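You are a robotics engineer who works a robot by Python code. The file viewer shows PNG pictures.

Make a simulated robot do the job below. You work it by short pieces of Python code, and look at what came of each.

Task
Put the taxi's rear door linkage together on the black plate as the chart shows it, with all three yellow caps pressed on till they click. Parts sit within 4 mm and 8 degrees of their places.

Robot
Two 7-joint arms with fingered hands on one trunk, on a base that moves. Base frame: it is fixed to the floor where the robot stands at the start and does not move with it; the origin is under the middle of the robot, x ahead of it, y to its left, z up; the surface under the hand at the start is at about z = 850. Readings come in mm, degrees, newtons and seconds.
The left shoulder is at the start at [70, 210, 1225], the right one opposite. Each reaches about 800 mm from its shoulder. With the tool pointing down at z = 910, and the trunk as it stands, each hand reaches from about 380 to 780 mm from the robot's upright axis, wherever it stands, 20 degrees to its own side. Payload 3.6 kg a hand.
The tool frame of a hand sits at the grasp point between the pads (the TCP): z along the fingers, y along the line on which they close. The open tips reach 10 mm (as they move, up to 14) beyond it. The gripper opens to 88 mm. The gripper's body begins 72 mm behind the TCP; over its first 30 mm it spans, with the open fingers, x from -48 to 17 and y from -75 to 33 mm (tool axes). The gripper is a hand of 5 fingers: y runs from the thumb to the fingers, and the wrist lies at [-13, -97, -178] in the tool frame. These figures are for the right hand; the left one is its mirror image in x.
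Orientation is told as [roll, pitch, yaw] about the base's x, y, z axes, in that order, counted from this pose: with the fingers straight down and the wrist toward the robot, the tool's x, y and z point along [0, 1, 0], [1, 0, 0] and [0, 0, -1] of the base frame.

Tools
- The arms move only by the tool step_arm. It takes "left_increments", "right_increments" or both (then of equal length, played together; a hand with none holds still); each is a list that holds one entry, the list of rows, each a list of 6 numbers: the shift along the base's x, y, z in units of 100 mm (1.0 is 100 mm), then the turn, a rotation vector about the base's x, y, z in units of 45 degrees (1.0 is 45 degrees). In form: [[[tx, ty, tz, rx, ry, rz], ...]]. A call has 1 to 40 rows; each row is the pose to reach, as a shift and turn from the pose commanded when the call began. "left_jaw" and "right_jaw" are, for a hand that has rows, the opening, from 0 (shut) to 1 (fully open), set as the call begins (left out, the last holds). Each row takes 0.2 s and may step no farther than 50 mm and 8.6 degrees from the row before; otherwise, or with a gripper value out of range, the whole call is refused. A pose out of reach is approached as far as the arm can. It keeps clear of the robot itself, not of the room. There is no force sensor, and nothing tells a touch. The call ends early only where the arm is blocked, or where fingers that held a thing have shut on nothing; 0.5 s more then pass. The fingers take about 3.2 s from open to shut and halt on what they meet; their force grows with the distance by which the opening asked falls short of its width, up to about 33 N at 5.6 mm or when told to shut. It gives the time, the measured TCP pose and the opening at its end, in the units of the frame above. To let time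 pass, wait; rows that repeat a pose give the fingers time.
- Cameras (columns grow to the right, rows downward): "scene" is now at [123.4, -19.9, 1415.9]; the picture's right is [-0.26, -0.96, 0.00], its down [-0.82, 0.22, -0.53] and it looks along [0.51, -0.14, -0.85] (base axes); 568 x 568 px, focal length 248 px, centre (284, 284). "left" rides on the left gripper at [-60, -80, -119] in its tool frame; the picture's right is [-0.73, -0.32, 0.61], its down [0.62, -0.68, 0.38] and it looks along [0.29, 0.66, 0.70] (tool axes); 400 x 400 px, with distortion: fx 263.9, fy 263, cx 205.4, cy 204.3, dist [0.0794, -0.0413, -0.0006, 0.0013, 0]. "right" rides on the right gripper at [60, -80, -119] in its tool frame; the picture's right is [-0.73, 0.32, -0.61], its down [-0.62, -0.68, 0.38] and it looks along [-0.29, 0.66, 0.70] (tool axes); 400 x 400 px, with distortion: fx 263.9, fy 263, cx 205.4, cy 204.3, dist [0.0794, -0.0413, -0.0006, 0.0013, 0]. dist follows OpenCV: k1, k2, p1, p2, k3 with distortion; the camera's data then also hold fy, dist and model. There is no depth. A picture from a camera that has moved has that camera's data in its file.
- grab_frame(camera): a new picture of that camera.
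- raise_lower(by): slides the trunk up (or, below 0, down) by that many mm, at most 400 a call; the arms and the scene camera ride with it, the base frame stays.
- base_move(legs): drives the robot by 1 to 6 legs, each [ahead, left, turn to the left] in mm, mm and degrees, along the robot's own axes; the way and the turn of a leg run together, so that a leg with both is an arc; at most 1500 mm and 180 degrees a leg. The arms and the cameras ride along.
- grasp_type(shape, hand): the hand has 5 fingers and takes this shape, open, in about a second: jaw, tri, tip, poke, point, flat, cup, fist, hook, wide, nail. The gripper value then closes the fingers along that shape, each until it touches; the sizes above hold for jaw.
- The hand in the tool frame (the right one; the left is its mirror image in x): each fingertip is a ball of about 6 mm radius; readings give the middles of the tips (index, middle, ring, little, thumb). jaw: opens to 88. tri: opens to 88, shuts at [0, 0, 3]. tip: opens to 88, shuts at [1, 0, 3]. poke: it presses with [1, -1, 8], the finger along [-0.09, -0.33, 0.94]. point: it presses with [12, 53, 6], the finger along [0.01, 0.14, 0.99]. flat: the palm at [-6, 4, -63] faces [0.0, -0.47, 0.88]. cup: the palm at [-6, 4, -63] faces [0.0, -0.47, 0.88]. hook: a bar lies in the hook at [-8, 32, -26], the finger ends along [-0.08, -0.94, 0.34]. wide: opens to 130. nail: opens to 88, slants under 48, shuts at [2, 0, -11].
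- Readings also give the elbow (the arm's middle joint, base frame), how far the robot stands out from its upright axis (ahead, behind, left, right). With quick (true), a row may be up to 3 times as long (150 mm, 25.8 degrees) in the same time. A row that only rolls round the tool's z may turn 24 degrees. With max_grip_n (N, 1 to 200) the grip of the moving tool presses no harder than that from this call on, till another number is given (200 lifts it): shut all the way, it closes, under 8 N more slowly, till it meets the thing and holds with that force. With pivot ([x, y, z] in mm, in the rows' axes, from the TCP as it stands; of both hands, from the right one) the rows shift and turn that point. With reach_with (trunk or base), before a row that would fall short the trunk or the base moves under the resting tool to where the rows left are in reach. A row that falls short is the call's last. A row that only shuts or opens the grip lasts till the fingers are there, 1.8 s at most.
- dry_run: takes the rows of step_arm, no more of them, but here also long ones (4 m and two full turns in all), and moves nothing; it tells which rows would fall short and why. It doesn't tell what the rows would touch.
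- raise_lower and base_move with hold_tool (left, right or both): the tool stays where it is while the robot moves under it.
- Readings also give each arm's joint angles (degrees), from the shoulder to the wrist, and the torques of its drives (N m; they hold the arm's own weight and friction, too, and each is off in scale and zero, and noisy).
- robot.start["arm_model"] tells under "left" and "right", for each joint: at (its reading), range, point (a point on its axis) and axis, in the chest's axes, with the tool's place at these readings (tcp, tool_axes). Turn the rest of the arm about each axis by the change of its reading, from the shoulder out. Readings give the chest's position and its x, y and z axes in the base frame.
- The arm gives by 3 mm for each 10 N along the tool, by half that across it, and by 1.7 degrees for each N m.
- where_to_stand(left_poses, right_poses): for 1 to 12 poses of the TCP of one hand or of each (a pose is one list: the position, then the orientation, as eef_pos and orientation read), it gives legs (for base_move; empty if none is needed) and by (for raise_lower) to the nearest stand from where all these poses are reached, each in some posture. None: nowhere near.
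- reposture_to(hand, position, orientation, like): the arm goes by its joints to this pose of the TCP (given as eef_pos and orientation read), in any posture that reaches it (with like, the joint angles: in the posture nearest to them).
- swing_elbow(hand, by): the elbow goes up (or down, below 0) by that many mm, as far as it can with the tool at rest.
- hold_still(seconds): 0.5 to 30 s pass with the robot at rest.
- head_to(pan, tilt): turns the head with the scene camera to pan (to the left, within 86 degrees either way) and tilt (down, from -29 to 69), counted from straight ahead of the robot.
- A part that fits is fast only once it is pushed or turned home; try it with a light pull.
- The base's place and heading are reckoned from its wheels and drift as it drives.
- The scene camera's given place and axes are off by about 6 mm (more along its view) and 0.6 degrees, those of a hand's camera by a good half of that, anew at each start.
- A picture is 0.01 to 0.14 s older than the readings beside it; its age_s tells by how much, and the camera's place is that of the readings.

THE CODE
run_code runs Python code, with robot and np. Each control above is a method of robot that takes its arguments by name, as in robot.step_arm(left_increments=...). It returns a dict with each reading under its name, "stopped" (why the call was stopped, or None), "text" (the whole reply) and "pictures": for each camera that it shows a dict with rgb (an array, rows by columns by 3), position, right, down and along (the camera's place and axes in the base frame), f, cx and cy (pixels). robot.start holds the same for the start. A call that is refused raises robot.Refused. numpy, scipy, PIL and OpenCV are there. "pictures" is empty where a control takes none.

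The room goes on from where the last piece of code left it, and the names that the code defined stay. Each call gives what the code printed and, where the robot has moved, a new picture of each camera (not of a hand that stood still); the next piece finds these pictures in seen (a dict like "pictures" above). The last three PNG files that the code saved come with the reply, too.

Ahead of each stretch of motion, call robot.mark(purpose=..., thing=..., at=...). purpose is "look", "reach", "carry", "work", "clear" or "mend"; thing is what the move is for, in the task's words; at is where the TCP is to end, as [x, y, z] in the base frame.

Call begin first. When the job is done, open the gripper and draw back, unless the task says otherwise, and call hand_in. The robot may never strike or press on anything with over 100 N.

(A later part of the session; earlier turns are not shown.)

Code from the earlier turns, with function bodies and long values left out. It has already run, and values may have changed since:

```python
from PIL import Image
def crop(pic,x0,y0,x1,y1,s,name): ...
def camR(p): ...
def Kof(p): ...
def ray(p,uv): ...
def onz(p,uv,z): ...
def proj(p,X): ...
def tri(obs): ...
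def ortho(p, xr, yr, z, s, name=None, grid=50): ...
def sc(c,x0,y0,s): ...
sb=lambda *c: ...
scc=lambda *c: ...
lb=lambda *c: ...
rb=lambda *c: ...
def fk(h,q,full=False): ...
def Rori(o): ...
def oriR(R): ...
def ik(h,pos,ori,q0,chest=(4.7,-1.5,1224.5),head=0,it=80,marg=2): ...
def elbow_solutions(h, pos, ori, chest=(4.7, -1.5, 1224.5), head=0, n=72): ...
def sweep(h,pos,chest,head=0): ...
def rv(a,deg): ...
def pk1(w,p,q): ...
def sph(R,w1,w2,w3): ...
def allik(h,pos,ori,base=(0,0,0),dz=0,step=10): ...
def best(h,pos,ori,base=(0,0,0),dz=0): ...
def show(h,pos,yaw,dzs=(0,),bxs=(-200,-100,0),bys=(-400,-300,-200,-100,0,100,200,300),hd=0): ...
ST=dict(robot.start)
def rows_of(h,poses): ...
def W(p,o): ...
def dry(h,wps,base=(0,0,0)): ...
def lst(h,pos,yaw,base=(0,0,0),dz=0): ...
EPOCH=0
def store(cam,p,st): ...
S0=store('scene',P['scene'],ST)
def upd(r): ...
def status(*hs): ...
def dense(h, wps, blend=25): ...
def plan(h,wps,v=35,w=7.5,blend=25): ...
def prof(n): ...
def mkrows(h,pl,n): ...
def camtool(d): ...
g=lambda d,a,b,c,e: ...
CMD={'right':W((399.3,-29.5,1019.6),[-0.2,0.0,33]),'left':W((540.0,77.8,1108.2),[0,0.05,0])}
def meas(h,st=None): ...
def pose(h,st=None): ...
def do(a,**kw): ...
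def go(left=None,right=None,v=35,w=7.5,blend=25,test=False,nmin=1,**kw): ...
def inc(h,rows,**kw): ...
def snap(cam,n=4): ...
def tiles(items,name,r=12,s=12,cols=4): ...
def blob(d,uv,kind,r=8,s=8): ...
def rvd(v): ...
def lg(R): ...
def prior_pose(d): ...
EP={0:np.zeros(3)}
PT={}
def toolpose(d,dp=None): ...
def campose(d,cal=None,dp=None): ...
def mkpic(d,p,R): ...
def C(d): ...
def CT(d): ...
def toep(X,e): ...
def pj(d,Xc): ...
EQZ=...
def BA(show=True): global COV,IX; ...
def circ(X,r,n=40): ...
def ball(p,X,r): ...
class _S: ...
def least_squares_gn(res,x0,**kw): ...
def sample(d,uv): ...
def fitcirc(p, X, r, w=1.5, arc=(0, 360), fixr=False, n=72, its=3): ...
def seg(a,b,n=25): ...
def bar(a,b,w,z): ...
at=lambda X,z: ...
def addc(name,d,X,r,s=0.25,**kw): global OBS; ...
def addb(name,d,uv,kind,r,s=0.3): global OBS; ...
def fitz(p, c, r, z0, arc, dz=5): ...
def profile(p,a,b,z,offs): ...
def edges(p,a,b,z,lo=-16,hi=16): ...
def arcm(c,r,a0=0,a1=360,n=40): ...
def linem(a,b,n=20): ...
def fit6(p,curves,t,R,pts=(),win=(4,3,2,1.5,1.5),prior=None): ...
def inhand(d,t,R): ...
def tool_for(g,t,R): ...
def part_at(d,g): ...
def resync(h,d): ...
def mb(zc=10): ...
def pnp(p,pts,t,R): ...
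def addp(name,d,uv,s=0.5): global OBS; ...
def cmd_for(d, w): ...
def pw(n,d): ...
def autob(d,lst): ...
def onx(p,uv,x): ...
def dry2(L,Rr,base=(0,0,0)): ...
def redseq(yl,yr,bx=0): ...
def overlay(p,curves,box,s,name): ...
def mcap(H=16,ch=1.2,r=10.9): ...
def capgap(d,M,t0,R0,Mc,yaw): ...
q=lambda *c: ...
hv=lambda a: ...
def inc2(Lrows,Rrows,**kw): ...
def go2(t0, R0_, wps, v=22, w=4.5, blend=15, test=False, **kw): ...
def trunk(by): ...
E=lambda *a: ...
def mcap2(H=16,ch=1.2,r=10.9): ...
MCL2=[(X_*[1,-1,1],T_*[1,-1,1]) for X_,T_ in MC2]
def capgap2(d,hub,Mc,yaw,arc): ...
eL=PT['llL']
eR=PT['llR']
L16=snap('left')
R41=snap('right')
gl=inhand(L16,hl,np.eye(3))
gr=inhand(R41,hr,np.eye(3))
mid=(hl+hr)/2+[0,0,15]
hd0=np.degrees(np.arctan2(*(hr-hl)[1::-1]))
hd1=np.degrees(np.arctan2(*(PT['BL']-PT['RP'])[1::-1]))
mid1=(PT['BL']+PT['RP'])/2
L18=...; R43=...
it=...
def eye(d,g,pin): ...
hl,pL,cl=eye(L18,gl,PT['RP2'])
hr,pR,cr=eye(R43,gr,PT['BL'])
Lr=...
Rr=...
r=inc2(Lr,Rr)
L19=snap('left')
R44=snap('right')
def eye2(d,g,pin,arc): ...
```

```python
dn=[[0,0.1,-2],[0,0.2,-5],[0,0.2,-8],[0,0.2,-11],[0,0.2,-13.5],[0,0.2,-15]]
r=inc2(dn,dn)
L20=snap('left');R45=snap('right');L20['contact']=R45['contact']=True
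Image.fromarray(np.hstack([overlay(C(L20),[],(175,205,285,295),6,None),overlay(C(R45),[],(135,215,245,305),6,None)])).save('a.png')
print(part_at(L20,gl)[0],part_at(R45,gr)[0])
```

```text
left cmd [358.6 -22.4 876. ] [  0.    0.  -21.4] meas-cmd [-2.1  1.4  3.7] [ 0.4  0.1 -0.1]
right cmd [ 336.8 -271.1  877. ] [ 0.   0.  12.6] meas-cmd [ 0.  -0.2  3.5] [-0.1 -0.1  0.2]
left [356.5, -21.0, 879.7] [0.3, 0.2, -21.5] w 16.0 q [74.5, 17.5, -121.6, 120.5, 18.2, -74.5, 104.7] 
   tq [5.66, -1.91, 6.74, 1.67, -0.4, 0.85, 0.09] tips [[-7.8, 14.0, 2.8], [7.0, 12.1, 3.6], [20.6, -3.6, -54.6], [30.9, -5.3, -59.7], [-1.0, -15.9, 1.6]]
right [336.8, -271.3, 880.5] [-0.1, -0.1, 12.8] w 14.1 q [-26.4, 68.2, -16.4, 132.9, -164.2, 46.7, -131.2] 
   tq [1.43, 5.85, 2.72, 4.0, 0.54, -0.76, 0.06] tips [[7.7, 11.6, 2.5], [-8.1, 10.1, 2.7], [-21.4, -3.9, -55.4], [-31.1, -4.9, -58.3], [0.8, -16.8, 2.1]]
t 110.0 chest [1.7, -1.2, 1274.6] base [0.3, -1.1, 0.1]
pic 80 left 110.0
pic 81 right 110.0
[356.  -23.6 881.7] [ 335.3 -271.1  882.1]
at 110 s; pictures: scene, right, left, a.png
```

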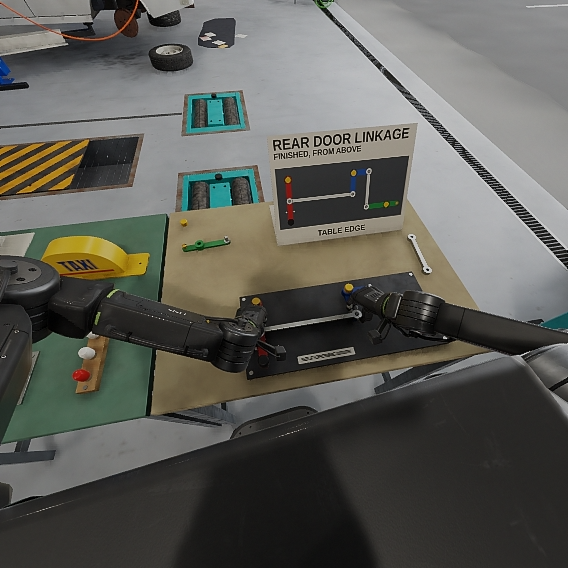

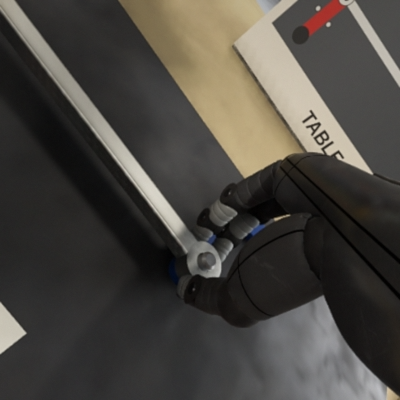

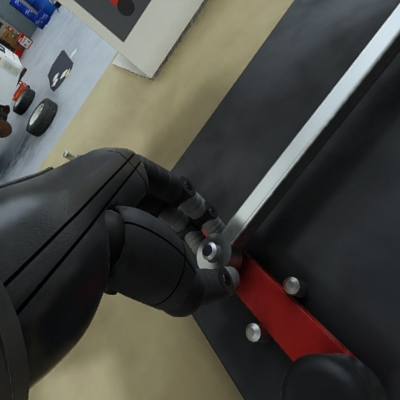

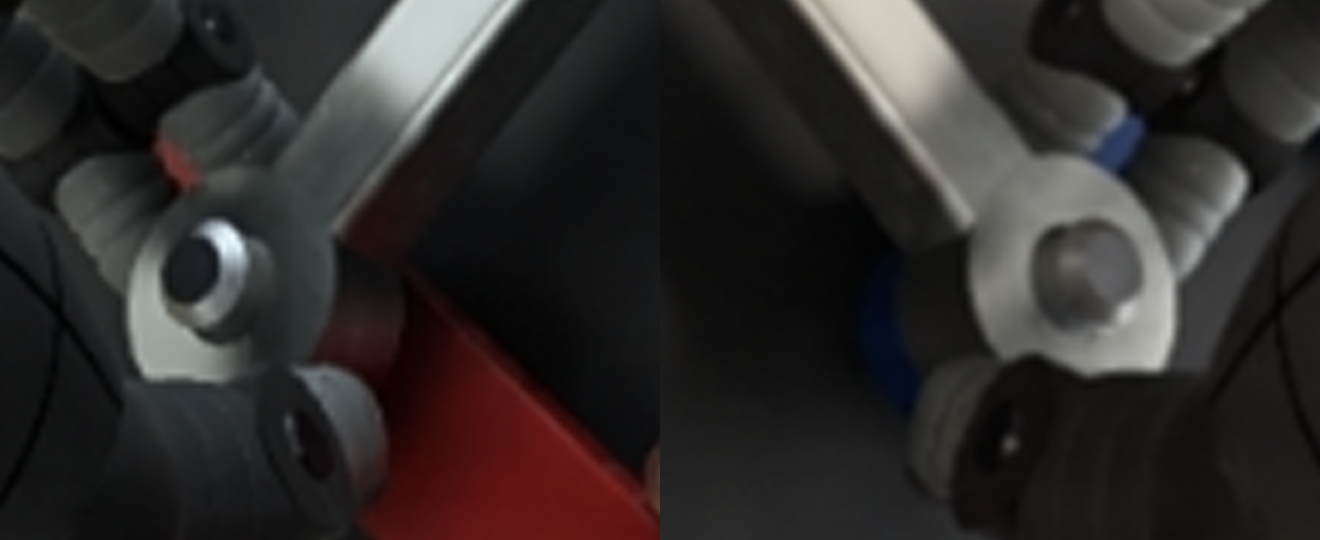

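```python
robot.mark(purpose='work',thing='long link',at=[356.8,-23,879])
dn=[[0,0,-1.5],[0,0,-3]]
r=inc2(dn,dn)
L21=snap('left');R46=snap('right');L21['contact']=R46['contact']=True
print(part_at(L21,gl)[0],part_at(R46,gr)[0])
def protr(d,pin,uv):
    p=C(d); a=fitcirc(p,onz(p,uv,pin[2]),3.4,w=.6,fixr=True)[0]; return a,fitz(p,a,12.1,882,(200,290) if d['cam']=='left' else (100,200),4)
for d in(L20,L21): print(protr(d,PT['RP2'],(207,249.7)))
Image.fromarray(np.hstack([overlay(C(L21),[],(175,205,285,295),6,None),overlay(C(R46),[],(135,215,245,305),6,None)])).save('a.png')
```

```text
left cmd [358.6 -22.4 873. ] [  0.    0.  -21.4] meas-cmd [-1.6  1.   5.6] [ 0.3 -0.  -0.1]
right cmd [ 336.8 -271.1  874. ] [ 0.   0.  12.6] meas-cmd [0.2 0.2 5.7] [-0.1 -0.2  0.2]
left [357.0, -21.4, 878.6] [0.3, 0.1, -21.5] w 15.9 q [74.3, 17.5, -121.7, 120.1, 18.0, -74.3, 104.7] 
   tq [4.61, -1.92, 4.86, 1.25, 0.02, 0.77, 0.03] tips [[-7.8, 14.0, 2.8], [7.0, 12.1, 3.6], [20.6, -3.6, -54.6], [30.9, -5.3, -59.7], [-1.0, -15.9, 1.6]]
right [337.0, -270.9, 879.7] [-0.1, -0.2, 12.8] w 14.2 q [-26.7, 67.3, -15.8, 132.6, -163.7, 46.6, -132.5] 
   tq [0.22, 5.67, 1.65, 2.85, 0.64, -0.4, 0.01] tips [[8.4, 11.0, 3.2], [-8.1, 10.1, 2.7], [-21.4, -3.9, -55.4], [-31.1, -4.9, -58.3], [0.8, -16.8, 2.1]]
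t 110.8 chest [-0.2, -0.7, 1274.9] base [0.3, -1.1, 0.1]
pic 82 left 110.8
pic 83 right 110.8
[356.2 -23.1 880.2] [ 335.  -271.5  881.3]
(array([356.4, -23.1, 887.1]), np.float64(881.1))
(array([356.1, -22.8, 887.1]), np.float64(881.2))
at 111 s; pictures: scene, a.png
```

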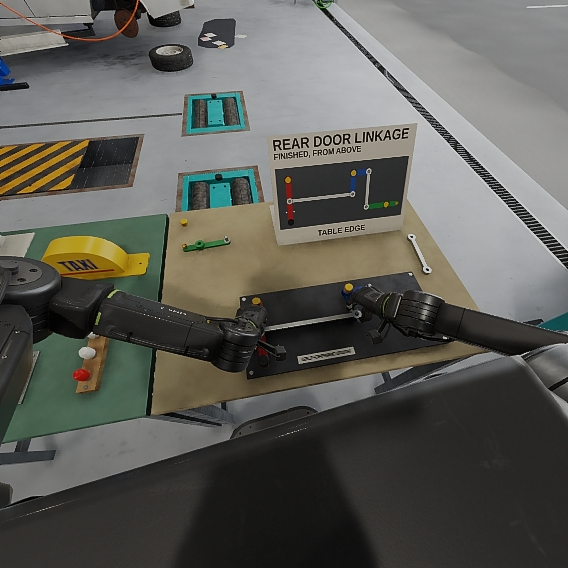

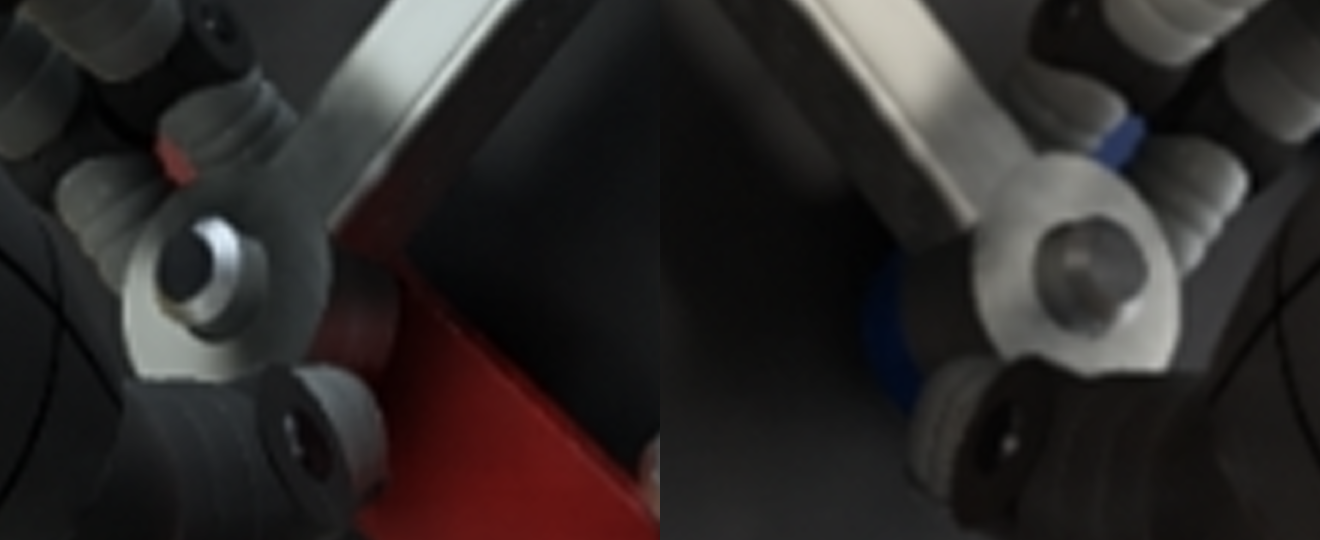

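```python
robot.mark(purpose='clear',thing='long link',at=[358,-22,930])
up=[[0,0,2.5]]+[[0,0,4.5]]*5
r=inc2(up,up,left_jaw=0.44,right_jaw=0.48)
S13=snap('scene')
gp=at(PT['bpost'][:2]+145*hv(-95)[:2]+130*hv(175)[:2],PT['bpost'][2]); print(gp,onz(C(S0),scc(658,578),gp[2]))
print('chest edge sight',onz(C(S0),(270,441),850),onz(C(S0),(320,424),850),'table edge',onz(C(S0),(270,391),850),onz(C(S0),(320,382),850),onz(C(S0),(450,358),850))
print(PT['cap2'],PT['ghub'],PT['gpin'],PT['gball'])
try: print(robot.where_to_stand(left_poses=[[805,144,861,0,0,0]],right_poses=[[689,100,862,0,0,20]])['text'])
except Exception as e: print(e)
def okpost(h,pos,yaw,base,dz):
    o=[x for x in allik(h,pos,[0,0,yaw],base,dz) if x[2][0]>0 and x[2][2]<0 and np.sign(x[2][5])==(1 if h=='right' else -1)]
    return int(max(x[0] for x in o)) if o else '-'
bys=(-200,-250,-300,-350,-400,-450,-500,-550)
print(bys)
for dz in(0,80,160):
    for bx in(-150,-100,-50,0):
        print(dz,bx,['%s/%s'%(okpost('right',at(gp,871),-163,(bx,by,0),dz),okpost('right',at(gp,920),-163,(bx,by,0),dz)) for by in bys])
```

```text
left cmd [358.6 -22.4 877.5] [  0.    0.  -21.4] meas-cmd [-1.4  0.3  1.1] [ 0.4  0.3 -0.1]
right cmd [ 336.8 -271.1  878.5] [ 0.   0.  12.6] meas-cmd [0.6 0.  0.8] [-0.1  0.1  0.1]
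left [357.2, -22.1, 878.6] [0.3, 0.4, -21.5] w 39.9 q [74.3, 17.4, -121.4, 120.3, 18.3, -74.5, 104.6] 
   tq [6.85, -1.05, 7.15, 1.61, -0.55, -0.08, -0.01] tips [[-8.3, 24.7, 2.5], [6.9, 26.2, 3.1], [20.2, -5.5, -46.6], [31.2, -6.3, -51.9], [-0.4, -27.7, 1.4]]
right [337.4, -271.1, 879.3] [-0.1, 0.1, 12.7] w 41.8 q [-26.7, 67.3, -15.8, 132.8, -163.6, 47.0, -132.4] 
   tq [1.64, 7.21, 4.11, 3.69, -0.12, -0.29, -0.06] tips [[7.5, 26.9, 3.4], [-7.3, 26.4, 4.1], [-21.0, -5.4, -47.0], [-30.9, -7.2, -52.2], [-0.1, -26.9, 3.2]]
t 112.4 chest [2.6, -0.6, 1274.9] base [0.3, -1.1, 0.1]
pic 84 scene 112.4
[ 267.8 -411.8  887. ] [ 268.  -411.8  887. ]
chest edge sight [125.5   5.3 850. ] [127.5 -96.2 850. ] table edge [211.6 -15.1 850. ] [ 201.4 -122.2  850. ] [ 174.  -421.8  850. ]
[804.9 144.4 857.3] [689.5 100.5 868. ] [686.9  15.5 877.1] [692.4 146.8 867.8]
legs: [[150.0, -75.0, 0.0]]
by: -100.0
(-200, -250, -300, -350, -400, -450, -500, -550)
0 -150 ['2/-', '3/2', '3/4', '4/4', '4/1', '0/0', '-/-', '-/-']
0 -100 ['6/4', '8/6', '10/7', '10/7', '9/8', '6/7', '2/2', '-/-']
0 -50 ['5/3', '8/7', '10/10', '11/13', '12/13', '13/11', '6/7', '-/0']
0 0 ['10/7', '12/11', '14/13', '16/15', '18/16', '16/14', '9/10', '2/3']
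80 -150 ['6/3', '6/4', '6/4', '5/3', '2/3', '-/0', '-/-', '-/-']
80 -100 ['7/6', '7/8', '8/9', '8/10', '8/10', '8/7', '-/2', '-/-']
80 -50 ['10/7', '12/10', '14/12', '14/13', '14/12', '12/11', '4/7', '-/-']
80 0 ['11/10', '10/11', '12/13', '14/14', '15/16', '14/15', '8/10', '1/2']
160 -150 ['7/6', '7/7', '6/6', '3/5', '-/1', '-/-', '-/-', '-/-']
160 -100 ['9/8', '9/8', '10/9', '9/9', '7/7', '2/5', '-/-', '-/-']
160 -50 ['13/11', '14/13', '12/13', '11/13', '10/12', '8/11', '1/5', '-/-']
160 0 ['13/12', '13/11', '16/14', '16/15', '15/16', '12/15', '5/7', '-/0']
at 112 s; pictures: scene, right, left
```

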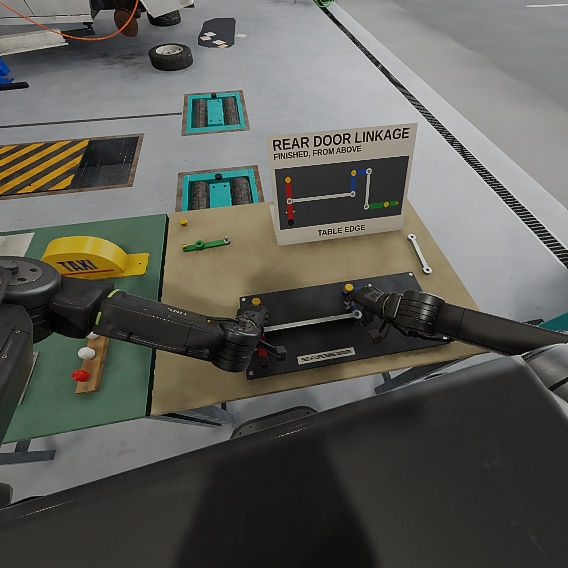

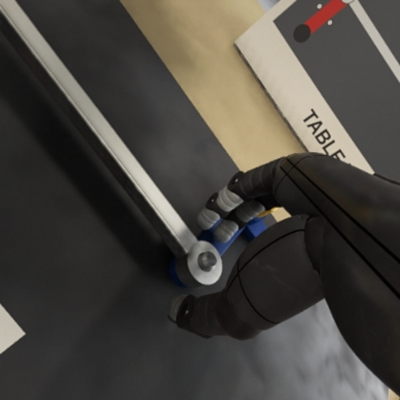

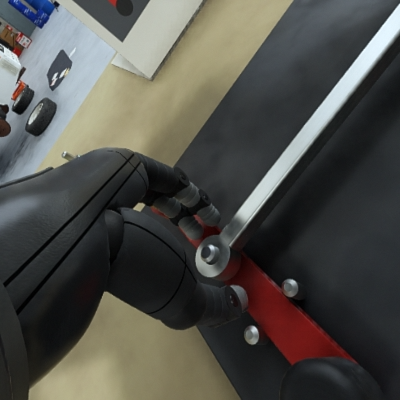

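```python
gh=PT['ghub'];c2=PT['cap2']
def rel(p,b,dz): return np.array(p,float)-[b[0],b[1],dz-50]
for A,dA in(((60,-10),-60),((60,-10),-90)):
  for B,dB in(((-50,-330),20),((-30,-330),60)):
    Rr=[((337,-271,930),12.6),((480,-150,1000),15),(rel(at(gh,895),A,dA),18),(rel(at(gh,861),A,dA),18),((480,-20,930-dB+50),-40),((400,-60,930-dB+50),-100),(rel(at(gp,930),B,dB),-165),(rel(at(gp,868),B,dB),-165)]
    L=[((358,-22,930),-21),((550,150,1000),-10),(rel(at(c2,895),A,dA),[0,-4,-10]),(rel(at(c2,861),A,dA),[0,-4,-10]),((520,230,950),-25),((450,250,950),-40),((450,250,950),-40),((450,250,950),-40)]
    print(A,dA,B,dB,dry2(L,Rr)); print('   R alone',dry('right',Rr).split('fingertips')[0]);print('   L alone',dry('left',L).split('fingertips')[0])
Image.fromarray(np.vstack([overlay(C(S0),[],(340,345,540,410),6,None),overlay(C(S0),[],(135,385,335,445),6,None)])).save('a.png')
```

```text
(60, -10) -60 (-50, -330) 20 every row is in reach
   R alone every row is in reach
right 
   L alone every row is in reach
left 
(60, -10) -60 (-30, -330) 60 every row is in reach
   R alone every row is in reach
right 
   L alone every row is in reach
left 
(60, -10) -90 (-50, -330) 20 every row is in reach
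   R alone every row is in reach
right 
   L alone every row is in reach
left 
(60, -10) -90 (-30, -330) 60 every row is in reach
   R alone every row is in reach
right 
   L alone every row is in reach
left
at 112 s; pictures: scene, a.png
```

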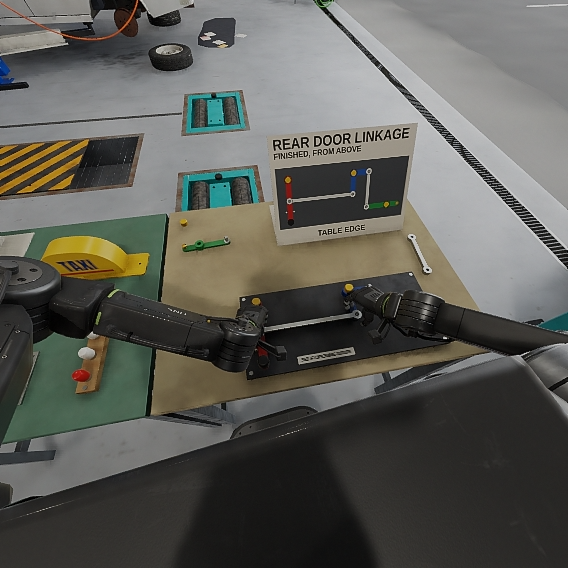

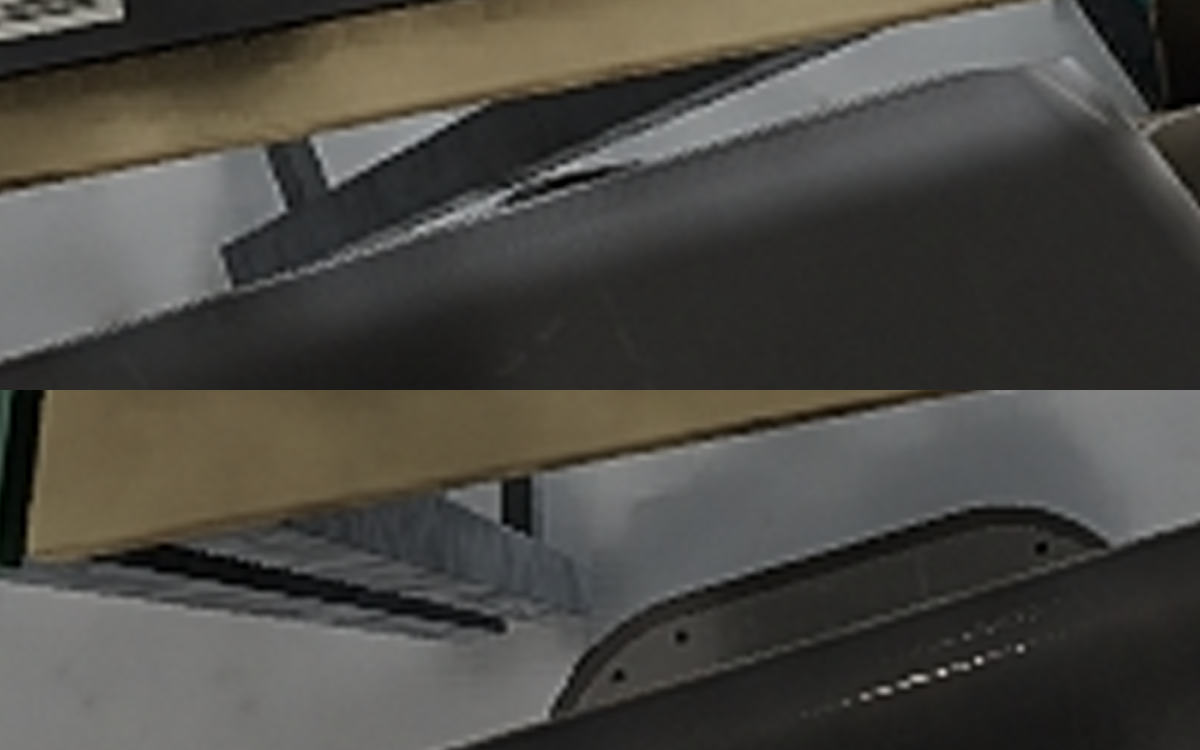

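```python
p=C(S0); f=lambda u,v:(135+u/6,385+(v-390)/6)
print('left leg',onz(p,f(592,615),0),onz(p,f(590,560),0),'right leg',onz(p,(340+222/6,345+247/6),0))
for z in(100,200,300): print(z,[onz(p,f(*uv),z)[:2].round().tolist() for uv in((550,715),(580,655),(650,607),(980,508),(1060,513),(1110,545))])
A=(65,-55);B=(-50,-330);dB=20
for dA in(-60,-90):
    Rr=[((337,-271,930),12.6),((480,-150,1000),15),(rel(at(gh,895),A,dA),18),(rel(at(gh,858)+[8,8,0],A,dA),18),((480,-20,930-dB+50),-40),((400,-60,930-dB+50),-100),(rel(at(gp,930),B,dB),-165),(rel(at(gp,868),B,dB),-165)]
    L=[((358,-22,930),-21),((550,150,1000),-10),(rel(at(c2,895),A,dA),[0,-4,-10]),(rel(at(c2,858)+[10,0,0],A,dA),[0,-4,-10]),((520,230,950),-25)]
    print(dA,'R',dry('right',Rr).split('fingertips')[0],'L',dry('left',L).split('fingertips')[0])
    print(okpost('right',at(gh,861),18,(*A,0),dA),okpost('left',at(c2,861),-10,(*A,0),dA))
```

```text
left leg [248.  198.2   0. ] [288.6 193.5   0. ] right leg [ 218.3 -566.2    0. ]
100 [[183.0, 223.0], [215.0, 196.0], [233.0, 139.0], [233.0, -127.0], [213.0, -187.0], [182.0, -218.0]]
200 [[178.0, 205.0], [208.0, 179.0], [225.0, 127.0], [225.0, -118.0], [207.0, -174.0], [177.0, -203.0]]
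300 [[174.0, 186.0], [202.0, 163.0], [217.0, 115.0], [217.0, -110.0], [200.0, -161.0], [173.0, -187.0]]
-60 R every row is in reach
right  L every row is in reach
left 
8 31
-90 R every row is in reach
right  L every row is in reach
left 
10 36
at 112 s; pictures: scene
```

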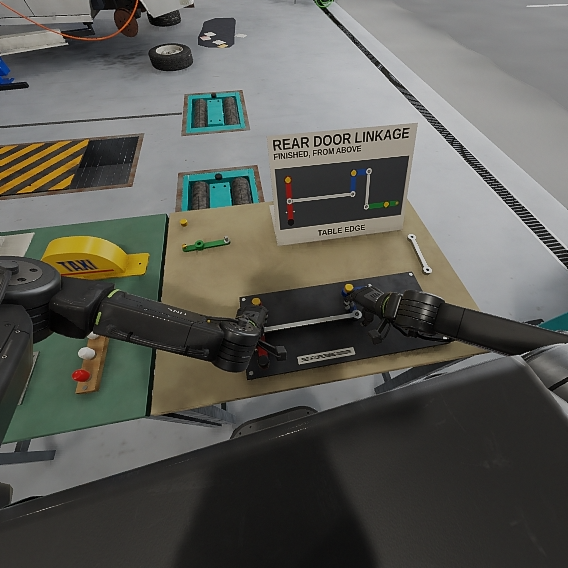

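```python
def basemove(ahead,left):
    global EPOCH
    b0=np.array(ST['robot x, y, heading']); r=robot.base_move(legs=[[ahead,left,0]]); upd(r); b1=np.array(ST['robot x, y, heading']); print('base',b0,b1,r['stopped'],r['text'].split('head pan')[1])
    Rz=rvd([0,0,b1[2]-b0[2]])
    for h in('left','right'):
        p,R=CMD[h]; CMD[h]=(Rz@(p-at(b0,0))+at(b1,0),Rz@R); print(h,'meas-cmd',meas(h)[0]-CMD[h][0])
    EPOCH+=1; EP[EPOCH]=EP[EPOCH-1].copy(); status(); return r
robot.mark(purpose='reach',thing='yellow cap',at=[805,144,861])
r=go(left=[W((358.6,-22.4,935),-21),W((736,199,1028),[0,-4,-10])],right=[W((336.8,-271.1,935),12.6),W((460,-80,1075),15)],v=38,blend=15)
if r:
    r=basemove(62,-55)
    if not r['stopped']:
        trunk(-120)
        L22=snap('left');R47=snap('right');S14=snap('scene')
        allp=np.array([PT[n] for n in('scrFL','scrFR','scrNL','scrNR','slF','slN','ghub','gpin','gball','cap2','taxih')])
        overlay(C(L22),[circ(at(c2,866),9.7),allp],(0,0,400,400),2.5,'a.png');overlay(C(R47),[circ(gh,14),allp],(0,0,400,400),2.5,'b.png');overlay(C(S14),[allp],(60,180,568,480),2.5,'c.png')
```

```text
rows 15
left cmd [ 736.  199. 1028.] [  0.  -4. -10.] meas-cmd [-1.6  1.   1.4] [ 0.1 -0.   0.1]
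right cmd [ 460.  -80. 1075.] [ 0.  0. 15.] meas-cmd [-1.3  1.2  0.6] [-0.1  0.1  0.1]
left [734.4, 200.0, 1029.4] [0.1, -4.0, -9.9] w 39.9 q [93.8, 25.7, -116.1, 53.3, 90.9, -33.7, 25.1] 
   tq [11.44, -1.1, 6.59, -1.21, -0.25, 0.4, 0.01] tips [[-8.3, 24.7, 2.5], [6.9, 26.2, 3.1], [20.2, -5.5, -46.6], [31.2, -6.3, -51.9], [-0.4, -27.7, 1.4]]
right [458.7, -78.8, 1075.6] [-0.1, 0.1, 15.1] w 41.9 q [82.5, 44.3, -85.8, 129.1, -129.7, 80.0, -108.3] 
   tq [9.4, 1.48, 5.89, 0.83, -0.37, -0.26, -0.07] tips [[7.5, 26.9, 3.4], [-7.3, 26.4, 4.1], [-21.0, -5.4, -47.0], [-30.9, -7.2, -52.2], [-0.1, -26.9, 3.2]]
t 116.9 chest [4.3, 0.5, 1273.9] base [0.3, -1.1, 0.1]
base [ 0.3 -1.1  0.1] [ 61.8 -55.3  -0. ] None , tilt: [-15.2, 57.9]
left meas-cmd [-1.1  0.6  2.3]
right meas-cmd [-1.2  1.   0.7]
left [796.7, 144.1, 1030.3] [0.0, -4.0, -9.8] w 39.9 q [93.8, 25.6, -116.0, 53.2, 91.0, -33.8, 24.9] 
   tq [10.89, -1.03, 7.04, -1.46, -0.14, 0.45, -0.01] tips [[-8.3, 24.7, 2.5], [6.9, 26.2, 3.1], [20.2, -5.5, -46.6], [31.2, -6.3, -51.9], [-0.4, -27.7, 1.4]]
right [520.2, -134.0, 1075.7] [-0.1, 0.1, 15.2] w 41.9 q [82.5, 44.3, -85.8, 129.0, -129.7, 79.9, -108.4] 
   tq [9.54, 0.66, 6.07, 0.63, -0.29, -0.22, -0.06] tips [[7.5, 26.9, 3.4], [-7.3, 26.4, 4.1], [-21.0, -5.4, -47.0], [-30.9, -7.2, -52.2], [-0.1, -26.9, 3.2]]
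t 118.9 chest [65.8, -55.1, 1273.8] base [61.8, -55.3, -0.0]
None
left meas-cmd [-1.4  1.3  2.1]
right meas-cmd [-0.7  0.4 -0.2]
left [796.4, 144.8, 910.1] [0.1, -4.0, -9.8] w 39.9 q [93.0, 25.7, -114.9, 53.0, 89.8, -34.1, 25.1] 
   tq [10.87, -0.84, 7.28, -1.48, -0.24, 0.57, -0.06] tips [[-8.3, 24.7, 2.5], [6.9, 26.2, 3.1], [20.2, -5.5, -46.6], [31.2, -6.3, -51.9], [-0.4, -27.7, 1.4]]
right [520.7, -134.6, 954.8] [-0.1, 0.1, 15.2] w 41.9 q [82.0, 44.3, -85.7, 128.9, -130.2, 79.9, -108.5] 
   tq [9.53, 0.75, 5.84, 0.55, -0.4, -0.27, -0.07] tips [[7.5, 26.9, 3.4], [-7.3, 26.4, 4.1], [-21.0, -5.4, -47.0], [-30.9, -7.2, -52.2], [-0.1, -26.9, 3.2]]
t 121.0 chest [65.2, -55.8, 1156.6] base [61.8, -55.4, -0.0]
pic 85 left 121.0
pic 86 right 121.0
pic 87 scene 121.0
at 121 s; pictures: scene, right, left, a.png, b.png, c.png
```

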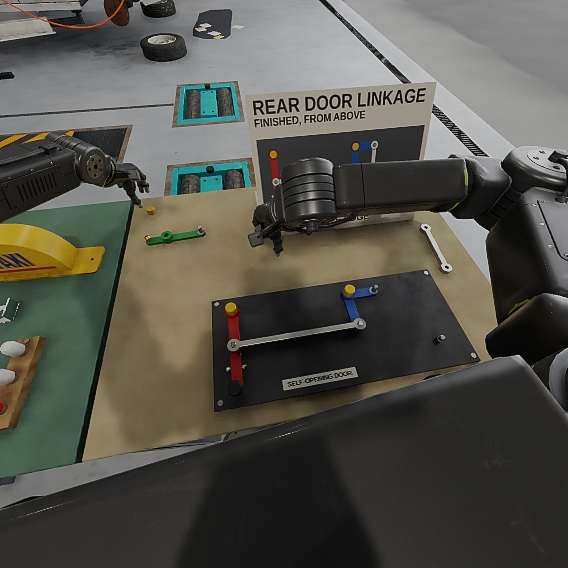

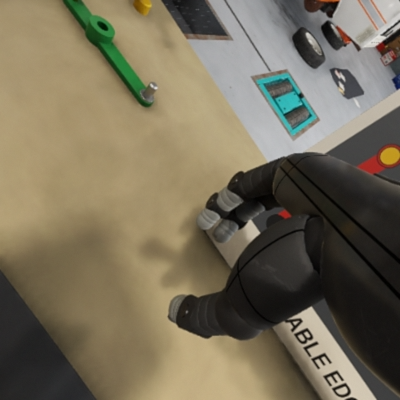

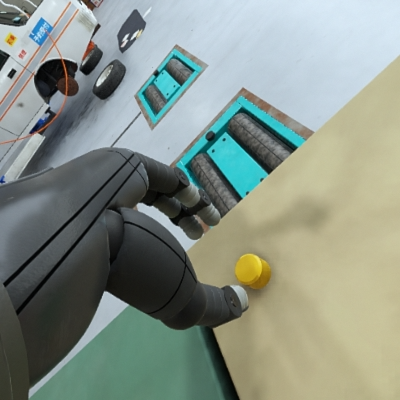

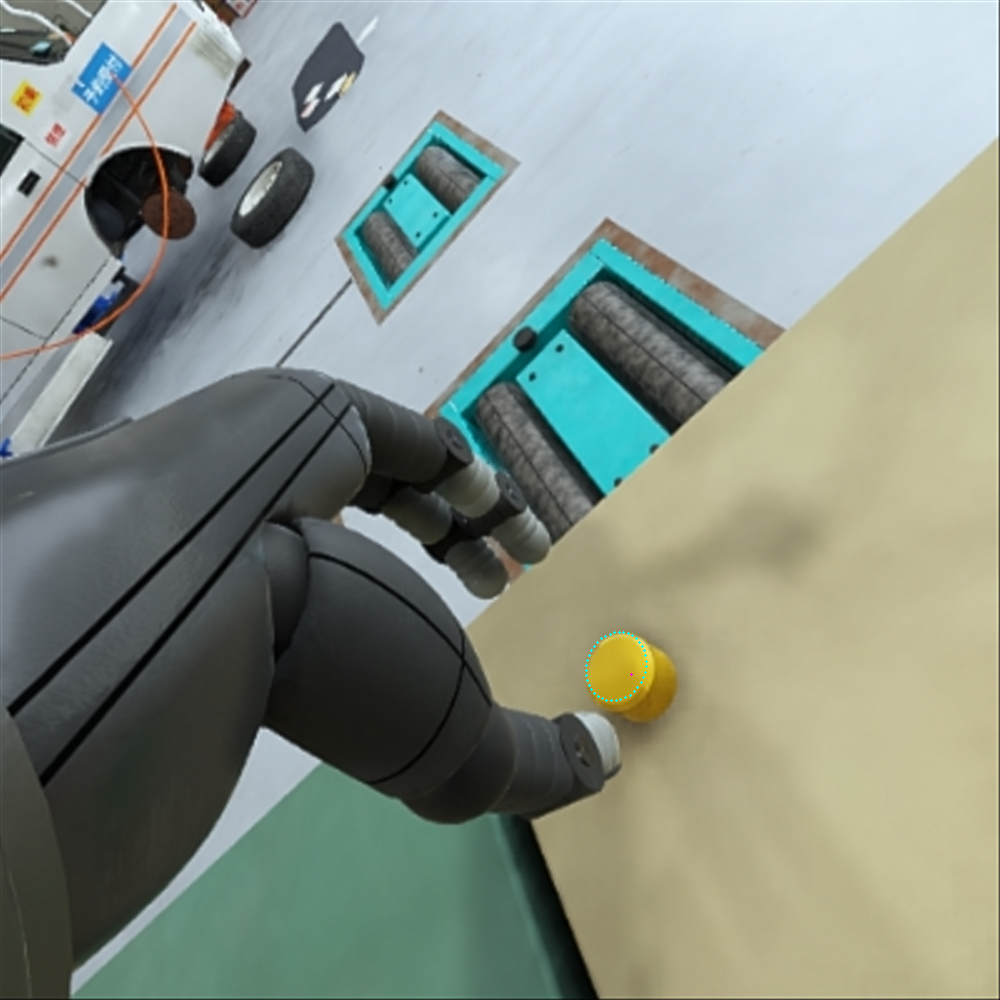

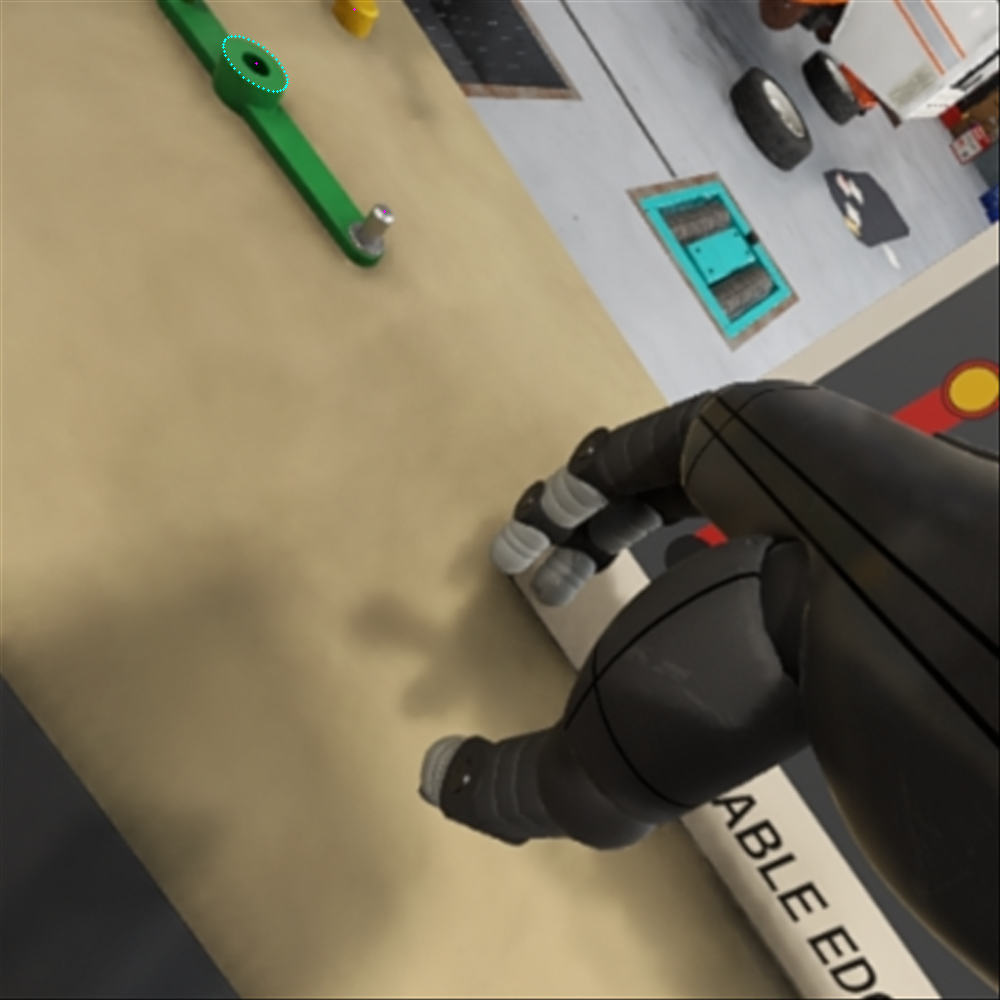

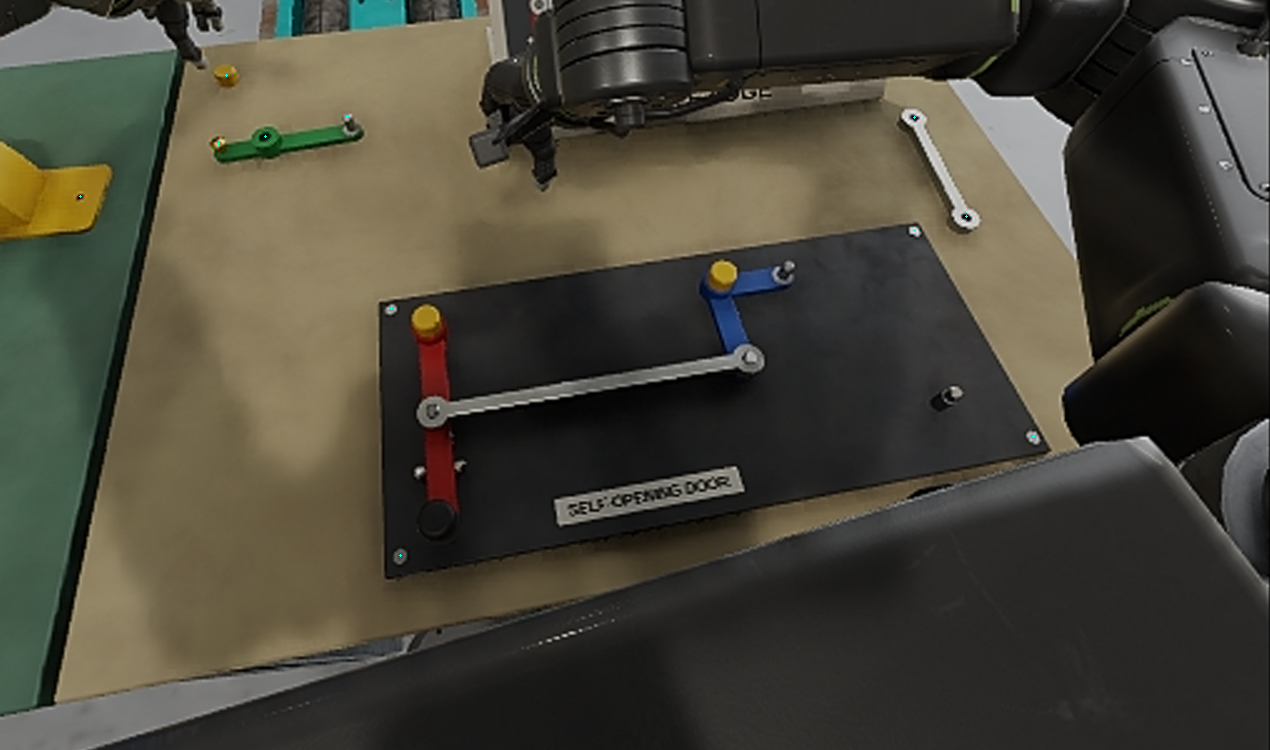

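```python
it=autob(S14,[('scrFR','bright',3.5),('scrNR','bright',4),('scrFL','bright',4),('scrNL','bright',4.5),('slF','dark',3),('slN','dark',3.5),('ghub','dark',3.5),('taxih','dark',3)])+autob(R47,[('ghub','dark',8)])+autob(L22,[('cap2','yellow',27)])+[addp('gpin',R47,(385/2.5,212/2.5)),addp('gpost',S14,(60+955/2.5,180+392/2.5)),addp('gpost',S0,scc(658,578))]
EQZ[4].append('gpost'); tiles(it,'c.png',r=12,s=7,cols=7)
BA(show=['cap2','ghub','gpin','gpost'])
c2=pw('cap2',L22)
t,RR,X=fit6(C(L22),MCL2,at(c2,850),rvd([0,0,-10]),win=(1.5,1),prior=np.array([5,5,.3,.1,.1,.01]))
w=cmd_for(L22,W(at(t,861.3)-1.2*hv(-10),[0,-3,-10])); print(w[0],toolpose(L22)[0]-CMD['left'][0])
r=go(left=[(w[0]+[0,0,22],w[1]),w],v=14,blend=8)
if r:
    L23=snap('left')
    t,RR,X=fit6(C(L23),MCL2,t,RR,win=(3,2,1.2,1),prior=np.array([5,5,.5,.1,.1,.01])); print(inhand(L23,t,RR)[0])
    overlay(C(L23),[X],(160,180,290,330),6,'a.png')
```

```text
cost 87.1 dof 264
scene [-1.01  1.76  6.28 -0.22  0.17 -0.35] [1.19 1.97 1.79 0.15 0.09 0.07]
left [-2.77 -1.49 -0.11 -0.28  0.47  0.05] [1.26 0.85 1.44 0.08 0.1  0.08]
right [-1.17 -2.23  1.94  0.34  0.07  0.05] [1.2  0.83 1.42 0.06 0.07 0.05]
epoch 1 [-0.52  0.14 -0.  ] [0.89 0.83 0.1 ]
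cap2 [804.3 144.8 857.1] [1.  0.8 2. ]
ghub [689.4 100.6 867.8] [0.5 0.4 2. ]
gpin [686.9  15.5 876.9] [0.6 0.4 2. ]
gpost [ 267.3 -411.1  886.9] [0.9 1.1 2. ]
big []
fit t [804.  144.5 850. ] rpy [  0.  -0. -10.] res 0.27
[803.2 144.2 860.1] [-0.4  0.5  1.2]
rows 6
left cmd [803.2 144.2 860.1] [ -0.   -3.  -10.2] meas-cmd [-0.7  1.7  3.6] [-0.1 -0.1  0.2]
left [802.5, 145.9, 863.7] [-0.1, -3.1, -10.0] w 39.9 q [85.7, 21.9, -111.5, 43.4, 92.2, -32.0, 18.0] 
   tq [11.11, -0.95, 6.1, -1.21, -0.22, 0.56, 0.04] tips [[-8.3, 24.7, 2.5], [6.9, 26.2, 3.1], [20.2, -5.5, -46.6], [31.2, -6.3, -51.9], [-0.4, -27.7, 1.4]]
t 122.6 chest [65.4, -55.9, 1156.6] base [61.8, -55.4, -0.0]
pic 88 left 122.6
fit t [803.5 143.8 849.8] rpy [  0.  -0. -10.] res 0.26
[-1.2  0.2 11.7]
at 123 s; pictures: scene, left, c.png, a.png
```

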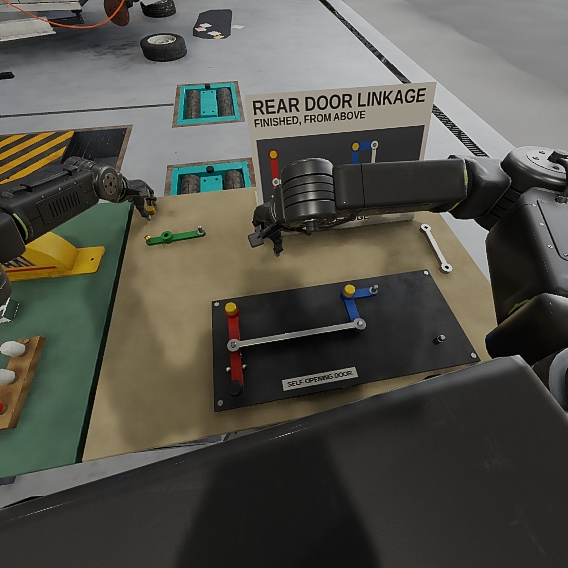

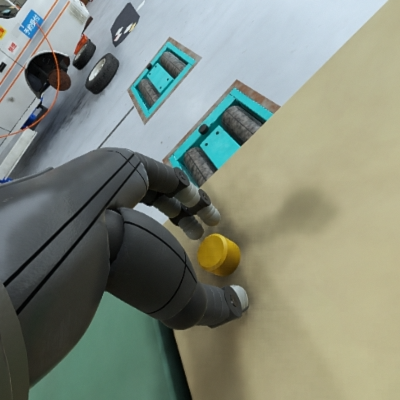

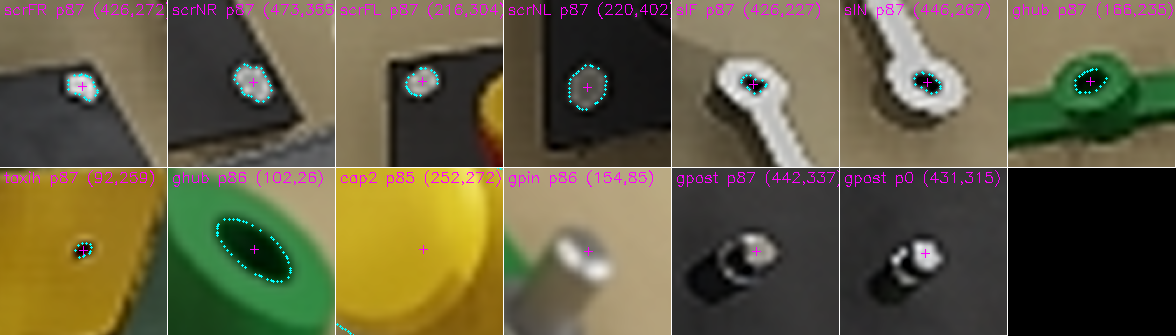

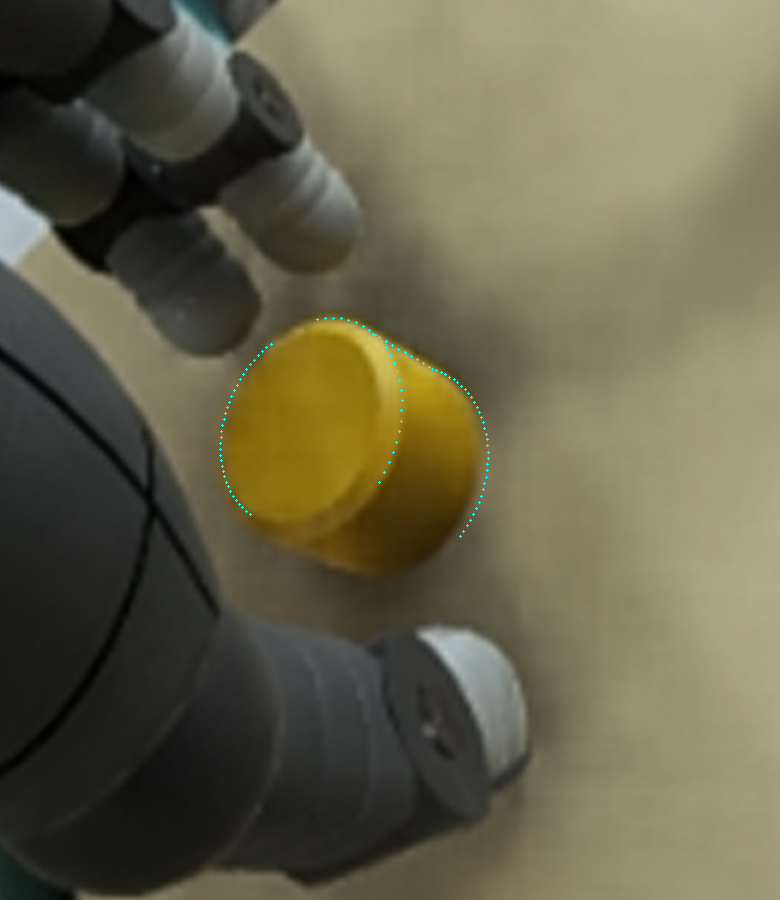

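```python
r=inc('left',[[0,0,0]],left_jaw=0.0,max_grip_n=8)
L24=snap('left')
t,RR,X24=fit6(C(L24),MCL2,t,RR,win=(3,2,1.2,1),prior=np.array([5,5,.5,.3,.3,.01])); gC=inhand(L24,t,RR); print(gC[0])
gh=pw('ghub',L24)
robot.mark(purpose='reach',thing='green lever',at=[float(gh[0]),float(gh[1]),860])
if 11<ST['left_gripper_width']<20:
    p0,R0c=CMD['left']
    r=go(left=[(at(p0,930),R0c),W((560,250,960),[0,-3,-35])],right=[W((570,-30,930),17),W(at(gh,920),18),W(at(gh,893),18)],v=32,blend=18)
    if r:
        L25=snap('left');R48=snap('right')
        t,RR,X=fit6(C(L25),MCL2,*part_at(L25,gC),win=(3,2,1.2,1),prior=np.array([5,5,.5,3,3,.01])); print(inhand(L25,t,RR)[0])
        Image.fromarray(np.hstack([overlay(C(L24),[X24],(170,205,260,295),6,None),overlay(C(L25),[X],(170,205,260,295),6,None)])).save('b.png')
        overlay(C(R48),[circ(gh,14),allp],(0,0,400,400),3,'a.png')
```

```text
left cmd [803.2 144.2 860.1] [ -0.   -3.  -10.2] meas-cmd [-0.7  1.6  3.4] [ 0.  -0.2  0.3]
left [802.5, 145.8, 863.5] [0.0, -3.2, -9.9] w 17.2 q [85.7, 21.9, -111.5, 43.4, 92.2, -32.0, 18.1] 
   tq [11.4, -0.52, 6.24, -1.15, -0.14, 0.5, -0.03] tips [[-7.4, 15.8, 2.6], [6.4, 14.2, 2.8], [20.8, -4.6, -50.3], [30.1, -6.9, -55.7], [0.2, -13.7, 2.1]]
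t 124.7 chest [65.3, -55.9, 1156.6] base [61.8, -55.4, -0.0]
pic 89 left 124.7
fit t [803.  144.  849.8] rpy [  0.   0. -10.] res 0.24
[-1.  -0.3 11.5]
rows 12
left cmd [560. 250. 960.] [  0.  -3. -35.] meas-cmd [-1.4  2.3  1.7] [0.1 0.2 0.6]
right cmd [688.9 100.7 893. ] [ 0.  0. 18.] meas-cmd [-0.4  0.1 -1. ] [-0.3  0.1  0. ]
left [558.6, 252.3, 961.7] [0.0, -2.8, -34.4] w 16.5 q [112.1, 78.6, -117.9, 112.3, 93.3, -42.8, -2.9] 
   tq [4.89, -3.4, 9.28, -0.25, 0.02, 0.54, -0.04] tips [[-6.2, 14.0, 2.6], [7.6, 13.2, 2.8], [22.1, -3.0, -55.1], [30.7, -4.6, -59.5], [0.1, -13.5, 2.2]]
right [688.5, 100.8, 892.0] [-0.2, 0.2, 18.0] w 41.9 q [81.8, -11.7, -93.4, 46.7, -122.8, 57.0, -129.2] 
   tq [14.07, 0.14, 4.77, 0.66, -0.14, -0.32, -0.07] tips [[7.5, 26.9, 3.4], [-7.3, 26.4, 4.1], [-21.0, -5.4, -47.0], [-30.9, -7.2, -52.2], [-0.1, -26.9, 3.2]]
t 128.6 chest [65.4, -52.7, 1153.5] base [61.8, -55.4, -0.0]
pic 90 left 128.6
pic 91 right 128.6
fit t [560.6 251.2 949.1] rpy [  3.6  -1.1 -34.6] res 0.21
[ 0.3  0.7 11.6]
at 129 s; pictures: scene, right, left, b.png, a.png
```

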